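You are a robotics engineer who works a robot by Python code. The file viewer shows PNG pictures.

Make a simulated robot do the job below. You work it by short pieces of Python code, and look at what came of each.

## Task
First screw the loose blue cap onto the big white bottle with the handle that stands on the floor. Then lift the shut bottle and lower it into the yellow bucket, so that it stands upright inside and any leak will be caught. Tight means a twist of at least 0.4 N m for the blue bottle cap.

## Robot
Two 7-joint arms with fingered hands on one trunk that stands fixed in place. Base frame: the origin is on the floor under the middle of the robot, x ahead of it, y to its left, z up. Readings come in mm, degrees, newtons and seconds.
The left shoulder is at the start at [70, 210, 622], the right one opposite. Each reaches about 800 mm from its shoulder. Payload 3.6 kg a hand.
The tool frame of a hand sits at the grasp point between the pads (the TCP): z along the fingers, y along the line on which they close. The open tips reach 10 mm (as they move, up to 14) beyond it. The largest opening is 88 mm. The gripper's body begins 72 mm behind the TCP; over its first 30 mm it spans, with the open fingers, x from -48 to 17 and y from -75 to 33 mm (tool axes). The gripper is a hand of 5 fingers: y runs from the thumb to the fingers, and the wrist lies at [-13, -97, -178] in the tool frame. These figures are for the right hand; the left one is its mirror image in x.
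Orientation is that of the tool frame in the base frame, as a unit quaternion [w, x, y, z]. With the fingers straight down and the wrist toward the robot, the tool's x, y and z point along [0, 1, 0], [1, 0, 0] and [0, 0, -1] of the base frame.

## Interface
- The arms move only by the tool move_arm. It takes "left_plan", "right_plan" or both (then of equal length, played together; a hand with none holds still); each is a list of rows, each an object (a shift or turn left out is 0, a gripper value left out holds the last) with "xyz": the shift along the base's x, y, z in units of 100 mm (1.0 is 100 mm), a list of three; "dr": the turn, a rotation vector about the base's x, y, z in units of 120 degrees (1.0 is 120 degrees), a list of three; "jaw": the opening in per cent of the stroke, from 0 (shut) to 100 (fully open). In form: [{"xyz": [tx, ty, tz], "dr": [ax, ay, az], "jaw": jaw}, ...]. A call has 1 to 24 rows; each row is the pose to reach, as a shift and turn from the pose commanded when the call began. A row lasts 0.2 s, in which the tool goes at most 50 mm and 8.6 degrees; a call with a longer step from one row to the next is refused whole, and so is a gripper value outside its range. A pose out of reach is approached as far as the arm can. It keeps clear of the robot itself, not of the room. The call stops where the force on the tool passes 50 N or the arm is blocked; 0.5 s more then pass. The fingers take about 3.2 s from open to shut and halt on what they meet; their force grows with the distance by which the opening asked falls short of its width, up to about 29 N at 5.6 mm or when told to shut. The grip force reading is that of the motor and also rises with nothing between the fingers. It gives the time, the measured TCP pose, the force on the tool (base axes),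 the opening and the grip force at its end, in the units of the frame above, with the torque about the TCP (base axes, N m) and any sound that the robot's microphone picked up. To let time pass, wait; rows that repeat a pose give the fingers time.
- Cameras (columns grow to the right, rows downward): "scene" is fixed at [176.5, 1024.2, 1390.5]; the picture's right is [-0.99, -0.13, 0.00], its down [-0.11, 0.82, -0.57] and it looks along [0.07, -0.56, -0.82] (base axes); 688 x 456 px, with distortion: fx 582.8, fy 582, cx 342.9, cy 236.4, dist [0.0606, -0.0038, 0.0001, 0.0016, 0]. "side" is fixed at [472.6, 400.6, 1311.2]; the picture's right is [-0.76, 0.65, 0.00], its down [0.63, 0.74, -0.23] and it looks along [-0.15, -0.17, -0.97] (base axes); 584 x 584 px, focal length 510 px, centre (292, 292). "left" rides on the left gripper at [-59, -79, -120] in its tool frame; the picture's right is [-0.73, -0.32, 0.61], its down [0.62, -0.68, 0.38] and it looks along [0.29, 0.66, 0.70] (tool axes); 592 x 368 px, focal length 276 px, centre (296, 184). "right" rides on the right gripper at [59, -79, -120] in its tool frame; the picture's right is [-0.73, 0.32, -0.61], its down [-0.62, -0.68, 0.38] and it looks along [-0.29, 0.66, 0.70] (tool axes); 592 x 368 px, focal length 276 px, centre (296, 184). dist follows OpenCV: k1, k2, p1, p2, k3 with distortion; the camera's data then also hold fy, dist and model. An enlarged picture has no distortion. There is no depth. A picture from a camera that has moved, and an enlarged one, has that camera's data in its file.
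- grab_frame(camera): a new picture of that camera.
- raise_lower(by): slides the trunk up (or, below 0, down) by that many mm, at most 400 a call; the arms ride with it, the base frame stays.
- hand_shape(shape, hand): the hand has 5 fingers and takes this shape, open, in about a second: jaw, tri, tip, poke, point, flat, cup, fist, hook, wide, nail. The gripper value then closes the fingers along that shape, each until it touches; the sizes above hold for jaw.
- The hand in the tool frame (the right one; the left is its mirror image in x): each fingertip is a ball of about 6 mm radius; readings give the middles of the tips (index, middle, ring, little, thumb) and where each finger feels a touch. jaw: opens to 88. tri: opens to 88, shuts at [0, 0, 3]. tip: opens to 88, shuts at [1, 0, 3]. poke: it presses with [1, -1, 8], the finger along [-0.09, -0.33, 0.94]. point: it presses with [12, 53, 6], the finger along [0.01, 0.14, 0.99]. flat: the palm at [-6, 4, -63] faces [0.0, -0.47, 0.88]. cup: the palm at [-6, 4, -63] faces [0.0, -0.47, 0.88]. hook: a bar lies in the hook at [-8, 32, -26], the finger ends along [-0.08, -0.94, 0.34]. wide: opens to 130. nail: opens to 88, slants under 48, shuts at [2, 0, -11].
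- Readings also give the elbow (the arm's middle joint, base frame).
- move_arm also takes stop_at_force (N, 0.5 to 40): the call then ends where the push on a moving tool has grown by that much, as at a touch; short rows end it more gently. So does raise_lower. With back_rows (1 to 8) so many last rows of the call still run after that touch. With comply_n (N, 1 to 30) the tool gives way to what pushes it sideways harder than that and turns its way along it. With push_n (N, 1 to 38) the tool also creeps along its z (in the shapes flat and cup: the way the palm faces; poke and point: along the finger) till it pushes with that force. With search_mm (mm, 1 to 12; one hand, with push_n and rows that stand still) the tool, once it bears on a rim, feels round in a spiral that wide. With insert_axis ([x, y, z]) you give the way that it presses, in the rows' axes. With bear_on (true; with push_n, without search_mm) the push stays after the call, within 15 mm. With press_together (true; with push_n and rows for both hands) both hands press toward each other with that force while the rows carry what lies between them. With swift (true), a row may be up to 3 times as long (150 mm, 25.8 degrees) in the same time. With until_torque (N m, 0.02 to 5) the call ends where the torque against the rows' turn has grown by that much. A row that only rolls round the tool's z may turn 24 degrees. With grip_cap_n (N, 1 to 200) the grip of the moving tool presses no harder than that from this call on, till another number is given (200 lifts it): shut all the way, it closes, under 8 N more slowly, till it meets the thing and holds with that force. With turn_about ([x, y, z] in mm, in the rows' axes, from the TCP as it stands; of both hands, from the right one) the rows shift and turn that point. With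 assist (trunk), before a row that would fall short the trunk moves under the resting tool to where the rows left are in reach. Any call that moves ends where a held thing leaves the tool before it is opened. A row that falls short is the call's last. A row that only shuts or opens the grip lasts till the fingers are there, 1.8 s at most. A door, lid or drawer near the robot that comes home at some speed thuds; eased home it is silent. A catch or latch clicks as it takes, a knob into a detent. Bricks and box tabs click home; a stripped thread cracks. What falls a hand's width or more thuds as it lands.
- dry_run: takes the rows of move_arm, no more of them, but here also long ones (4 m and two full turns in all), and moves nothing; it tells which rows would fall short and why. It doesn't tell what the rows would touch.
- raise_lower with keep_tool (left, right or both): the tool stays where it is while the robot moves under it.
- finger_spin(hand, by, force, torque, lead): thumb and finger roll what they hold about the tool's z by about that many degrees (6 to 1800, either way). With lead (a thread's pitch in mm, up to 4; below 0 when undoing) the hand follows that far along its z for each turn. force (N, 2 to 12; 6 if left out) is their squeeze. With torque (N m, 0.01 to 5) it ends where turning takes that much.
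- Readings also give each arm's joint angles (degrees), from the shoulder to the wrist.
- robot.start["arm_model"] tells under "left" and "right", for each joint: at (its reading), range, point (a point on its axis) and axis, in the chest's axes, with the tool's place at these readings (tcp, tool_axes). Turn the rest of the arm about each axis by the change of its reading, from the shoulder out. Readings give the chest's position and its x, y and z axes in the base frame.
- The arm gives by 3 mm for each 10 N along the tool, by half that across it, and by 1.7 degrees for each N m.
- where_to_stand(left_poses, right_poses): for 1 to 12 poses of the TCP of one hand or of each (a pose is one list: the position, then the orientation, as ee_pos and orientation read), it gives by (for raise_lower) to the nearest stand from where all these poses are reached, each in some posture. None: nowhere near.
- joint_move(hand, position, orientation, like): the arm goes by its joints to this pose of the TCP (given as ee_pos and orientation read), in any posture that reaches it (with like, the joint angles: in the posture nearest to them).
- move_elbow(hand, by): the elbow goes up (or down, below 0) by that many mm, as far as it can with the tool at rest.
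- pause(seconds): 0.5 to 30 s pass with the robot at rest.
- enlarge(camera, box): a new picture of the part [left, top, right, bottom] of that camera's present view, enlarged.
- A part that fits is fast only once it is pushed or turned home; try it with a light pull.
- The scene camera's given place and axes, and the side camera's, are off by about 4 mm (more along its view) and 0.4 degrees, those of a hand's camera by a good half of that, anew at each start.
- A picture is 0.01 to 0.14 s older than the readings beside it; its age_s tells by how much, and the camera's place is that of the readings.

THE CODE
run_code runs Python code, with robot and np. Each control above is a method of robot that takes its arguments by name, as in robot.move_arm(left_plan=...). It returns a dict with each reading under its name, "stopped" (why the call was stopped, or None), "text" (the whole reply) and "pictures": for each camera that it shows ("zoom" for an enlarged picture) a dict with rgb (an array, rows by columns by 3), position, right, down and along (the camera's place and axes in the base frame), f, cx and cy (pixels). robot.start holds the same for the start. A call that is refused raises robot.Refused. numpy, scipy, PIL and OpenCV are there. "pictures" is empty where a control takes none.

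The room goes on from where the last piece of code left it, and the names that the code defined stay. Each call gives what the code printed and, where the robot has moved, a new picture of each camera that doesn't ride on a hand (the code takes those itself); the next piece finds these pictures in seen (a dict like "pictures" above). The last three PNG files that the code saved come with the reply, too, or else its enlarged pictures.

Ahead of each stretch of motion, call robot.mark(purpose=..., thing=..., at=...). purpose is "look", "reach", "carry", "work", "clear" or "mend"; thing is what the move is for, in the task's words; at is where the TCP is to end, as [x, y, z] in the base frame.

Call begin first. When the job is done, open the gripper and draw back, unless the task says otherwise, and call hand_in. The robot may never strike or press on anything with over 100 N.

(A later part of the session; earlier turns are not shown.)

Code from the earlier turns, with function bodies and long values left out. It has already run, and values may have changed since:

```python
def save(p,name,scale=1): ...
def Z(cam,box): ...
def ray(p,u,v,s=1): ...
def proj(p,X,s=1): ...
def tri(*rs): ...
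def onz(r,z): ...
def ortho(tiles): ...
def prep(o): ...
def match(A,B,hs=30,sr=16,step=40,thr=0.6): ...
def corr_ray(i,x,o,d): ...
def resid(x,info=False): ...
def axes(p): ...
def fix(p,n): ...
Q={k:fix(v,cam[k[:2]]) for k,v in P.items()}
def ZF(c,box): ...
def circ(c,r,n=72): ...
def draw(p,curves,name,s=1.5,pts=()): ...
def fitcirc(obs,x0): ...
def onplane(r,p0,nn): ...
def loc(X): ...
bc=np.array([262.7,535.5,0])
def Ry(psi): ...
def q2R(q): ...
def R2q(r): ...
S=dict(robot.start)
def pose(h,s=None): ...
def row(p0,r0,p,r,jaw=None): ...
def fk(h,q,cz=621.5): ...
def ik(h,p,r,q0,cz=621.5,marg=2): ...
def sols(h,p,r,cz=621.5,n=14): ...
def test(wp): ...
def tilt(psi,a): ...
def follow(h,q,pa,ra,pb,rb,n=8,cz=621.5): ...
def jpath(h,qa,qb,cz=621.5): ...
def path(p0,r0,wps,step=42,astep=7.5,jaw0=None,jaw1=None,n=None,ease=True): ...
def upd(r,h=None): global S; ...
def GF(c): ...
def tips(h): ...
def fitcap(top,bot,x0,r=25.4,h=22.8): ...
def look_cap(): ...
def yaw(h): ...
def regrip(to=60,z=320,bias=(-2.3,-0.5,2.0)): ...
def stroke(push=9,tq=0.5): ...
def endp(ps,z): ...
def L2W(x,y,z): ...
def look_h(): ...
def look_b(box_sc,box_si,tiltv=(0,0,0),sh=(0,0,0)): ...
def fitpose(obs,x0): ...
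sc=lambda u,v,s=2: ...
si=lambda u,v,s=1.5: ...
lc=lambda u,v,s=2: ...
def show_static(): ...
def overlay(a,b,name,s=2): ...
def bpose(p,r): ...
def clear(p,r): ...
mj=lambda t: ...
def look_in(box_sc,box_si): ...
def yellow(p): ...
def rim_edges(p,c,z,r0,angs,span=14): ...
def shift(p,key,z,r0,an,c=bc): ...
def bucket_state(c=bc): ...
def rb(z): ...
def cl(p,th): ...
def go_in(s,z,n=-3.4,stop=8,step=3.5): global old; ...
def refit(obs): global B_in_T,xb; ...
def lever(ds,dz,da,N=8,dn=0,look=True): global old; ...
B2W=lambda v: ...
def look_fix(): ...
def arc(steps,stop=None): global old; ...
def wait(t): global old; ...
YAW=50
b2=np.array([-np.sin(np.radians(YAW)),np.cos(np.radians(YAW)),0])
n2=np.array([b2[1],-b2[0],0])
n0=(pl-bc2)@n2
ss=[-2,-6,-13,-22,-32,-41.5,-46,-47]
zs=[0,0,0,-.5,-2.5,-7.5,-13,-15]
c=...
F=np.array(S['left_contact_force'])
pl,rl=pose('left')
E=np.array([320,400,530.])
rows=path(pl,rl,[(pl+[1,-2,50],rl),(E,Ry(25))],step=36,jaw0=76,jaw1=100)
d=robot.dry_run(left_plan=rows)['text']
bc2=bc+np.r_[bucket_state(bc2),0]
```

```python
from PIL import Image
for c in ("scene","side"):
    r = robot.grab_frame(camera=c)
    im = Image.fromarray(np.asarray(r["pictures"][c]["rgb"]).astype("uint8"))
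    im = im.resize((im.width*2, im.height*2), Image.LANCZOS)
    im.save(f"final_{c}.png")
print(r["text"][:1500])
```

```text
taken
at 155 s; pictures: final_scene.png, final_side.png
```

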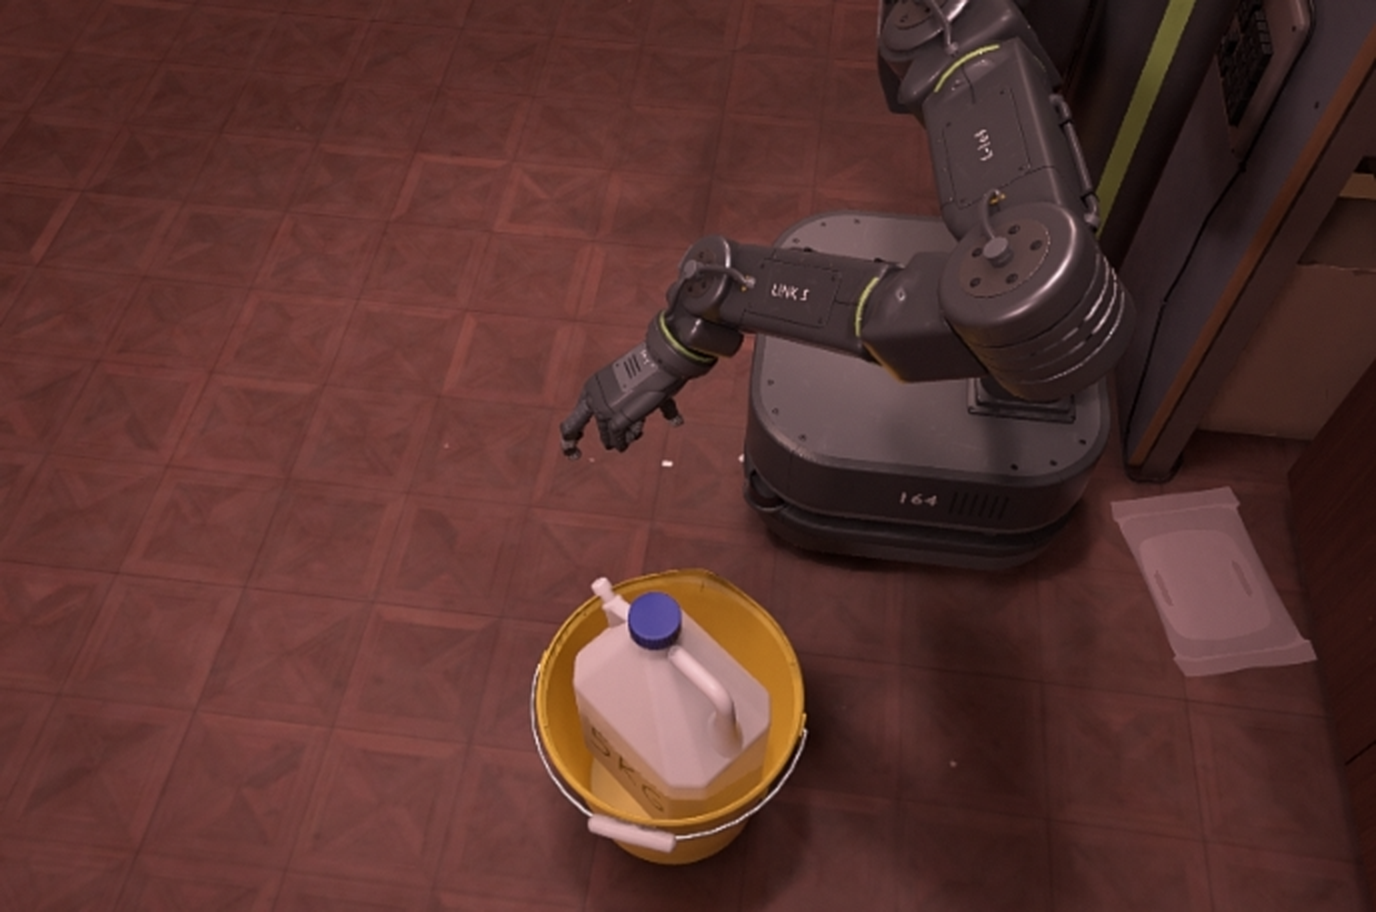

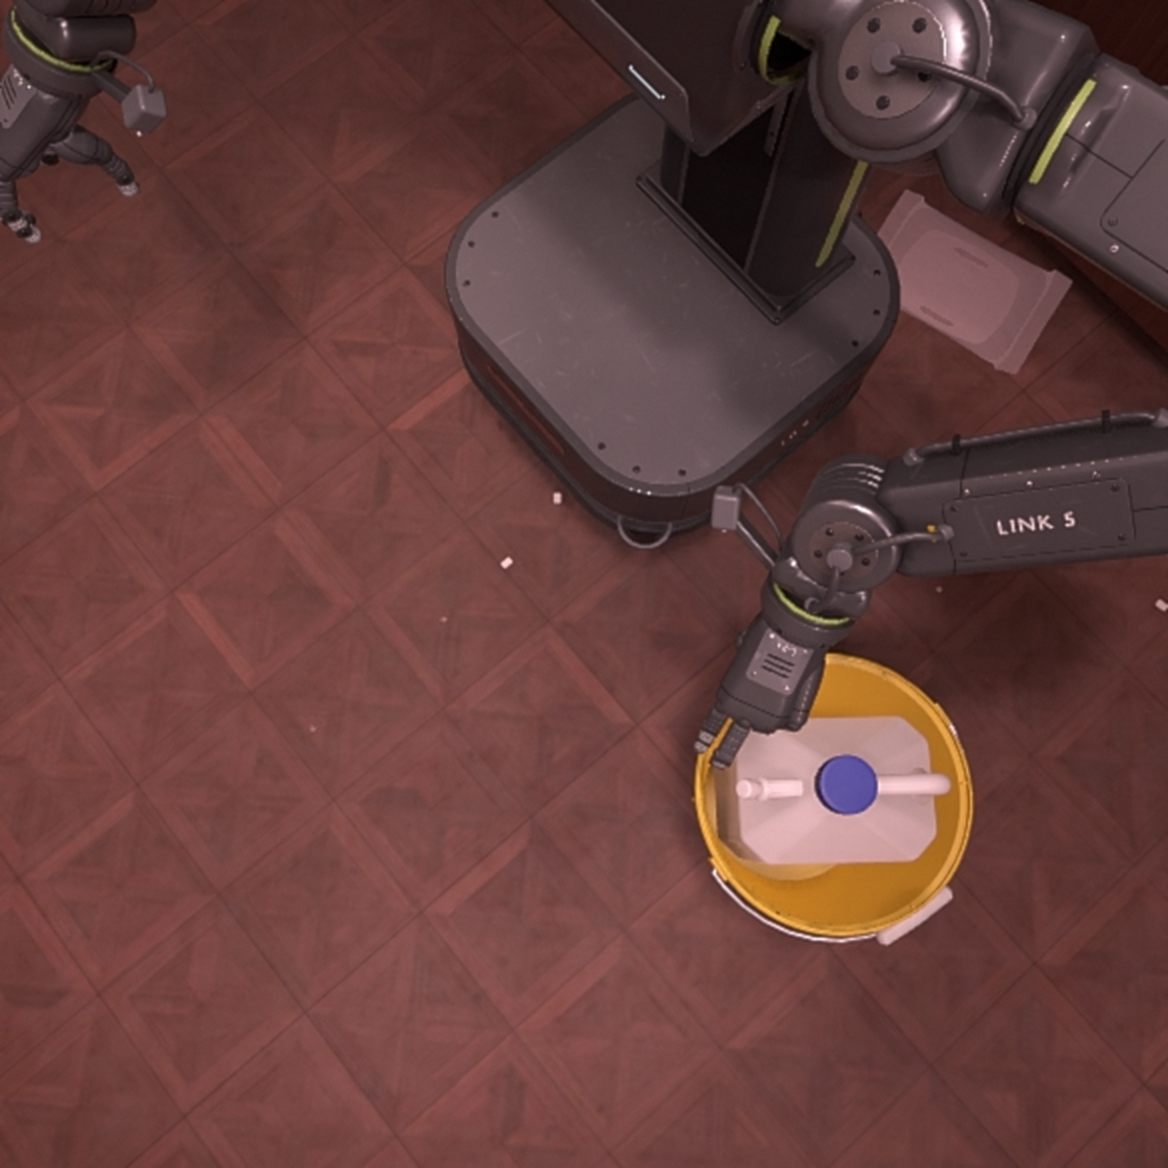

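Request:
hand_in()

```text
Handed in.
```

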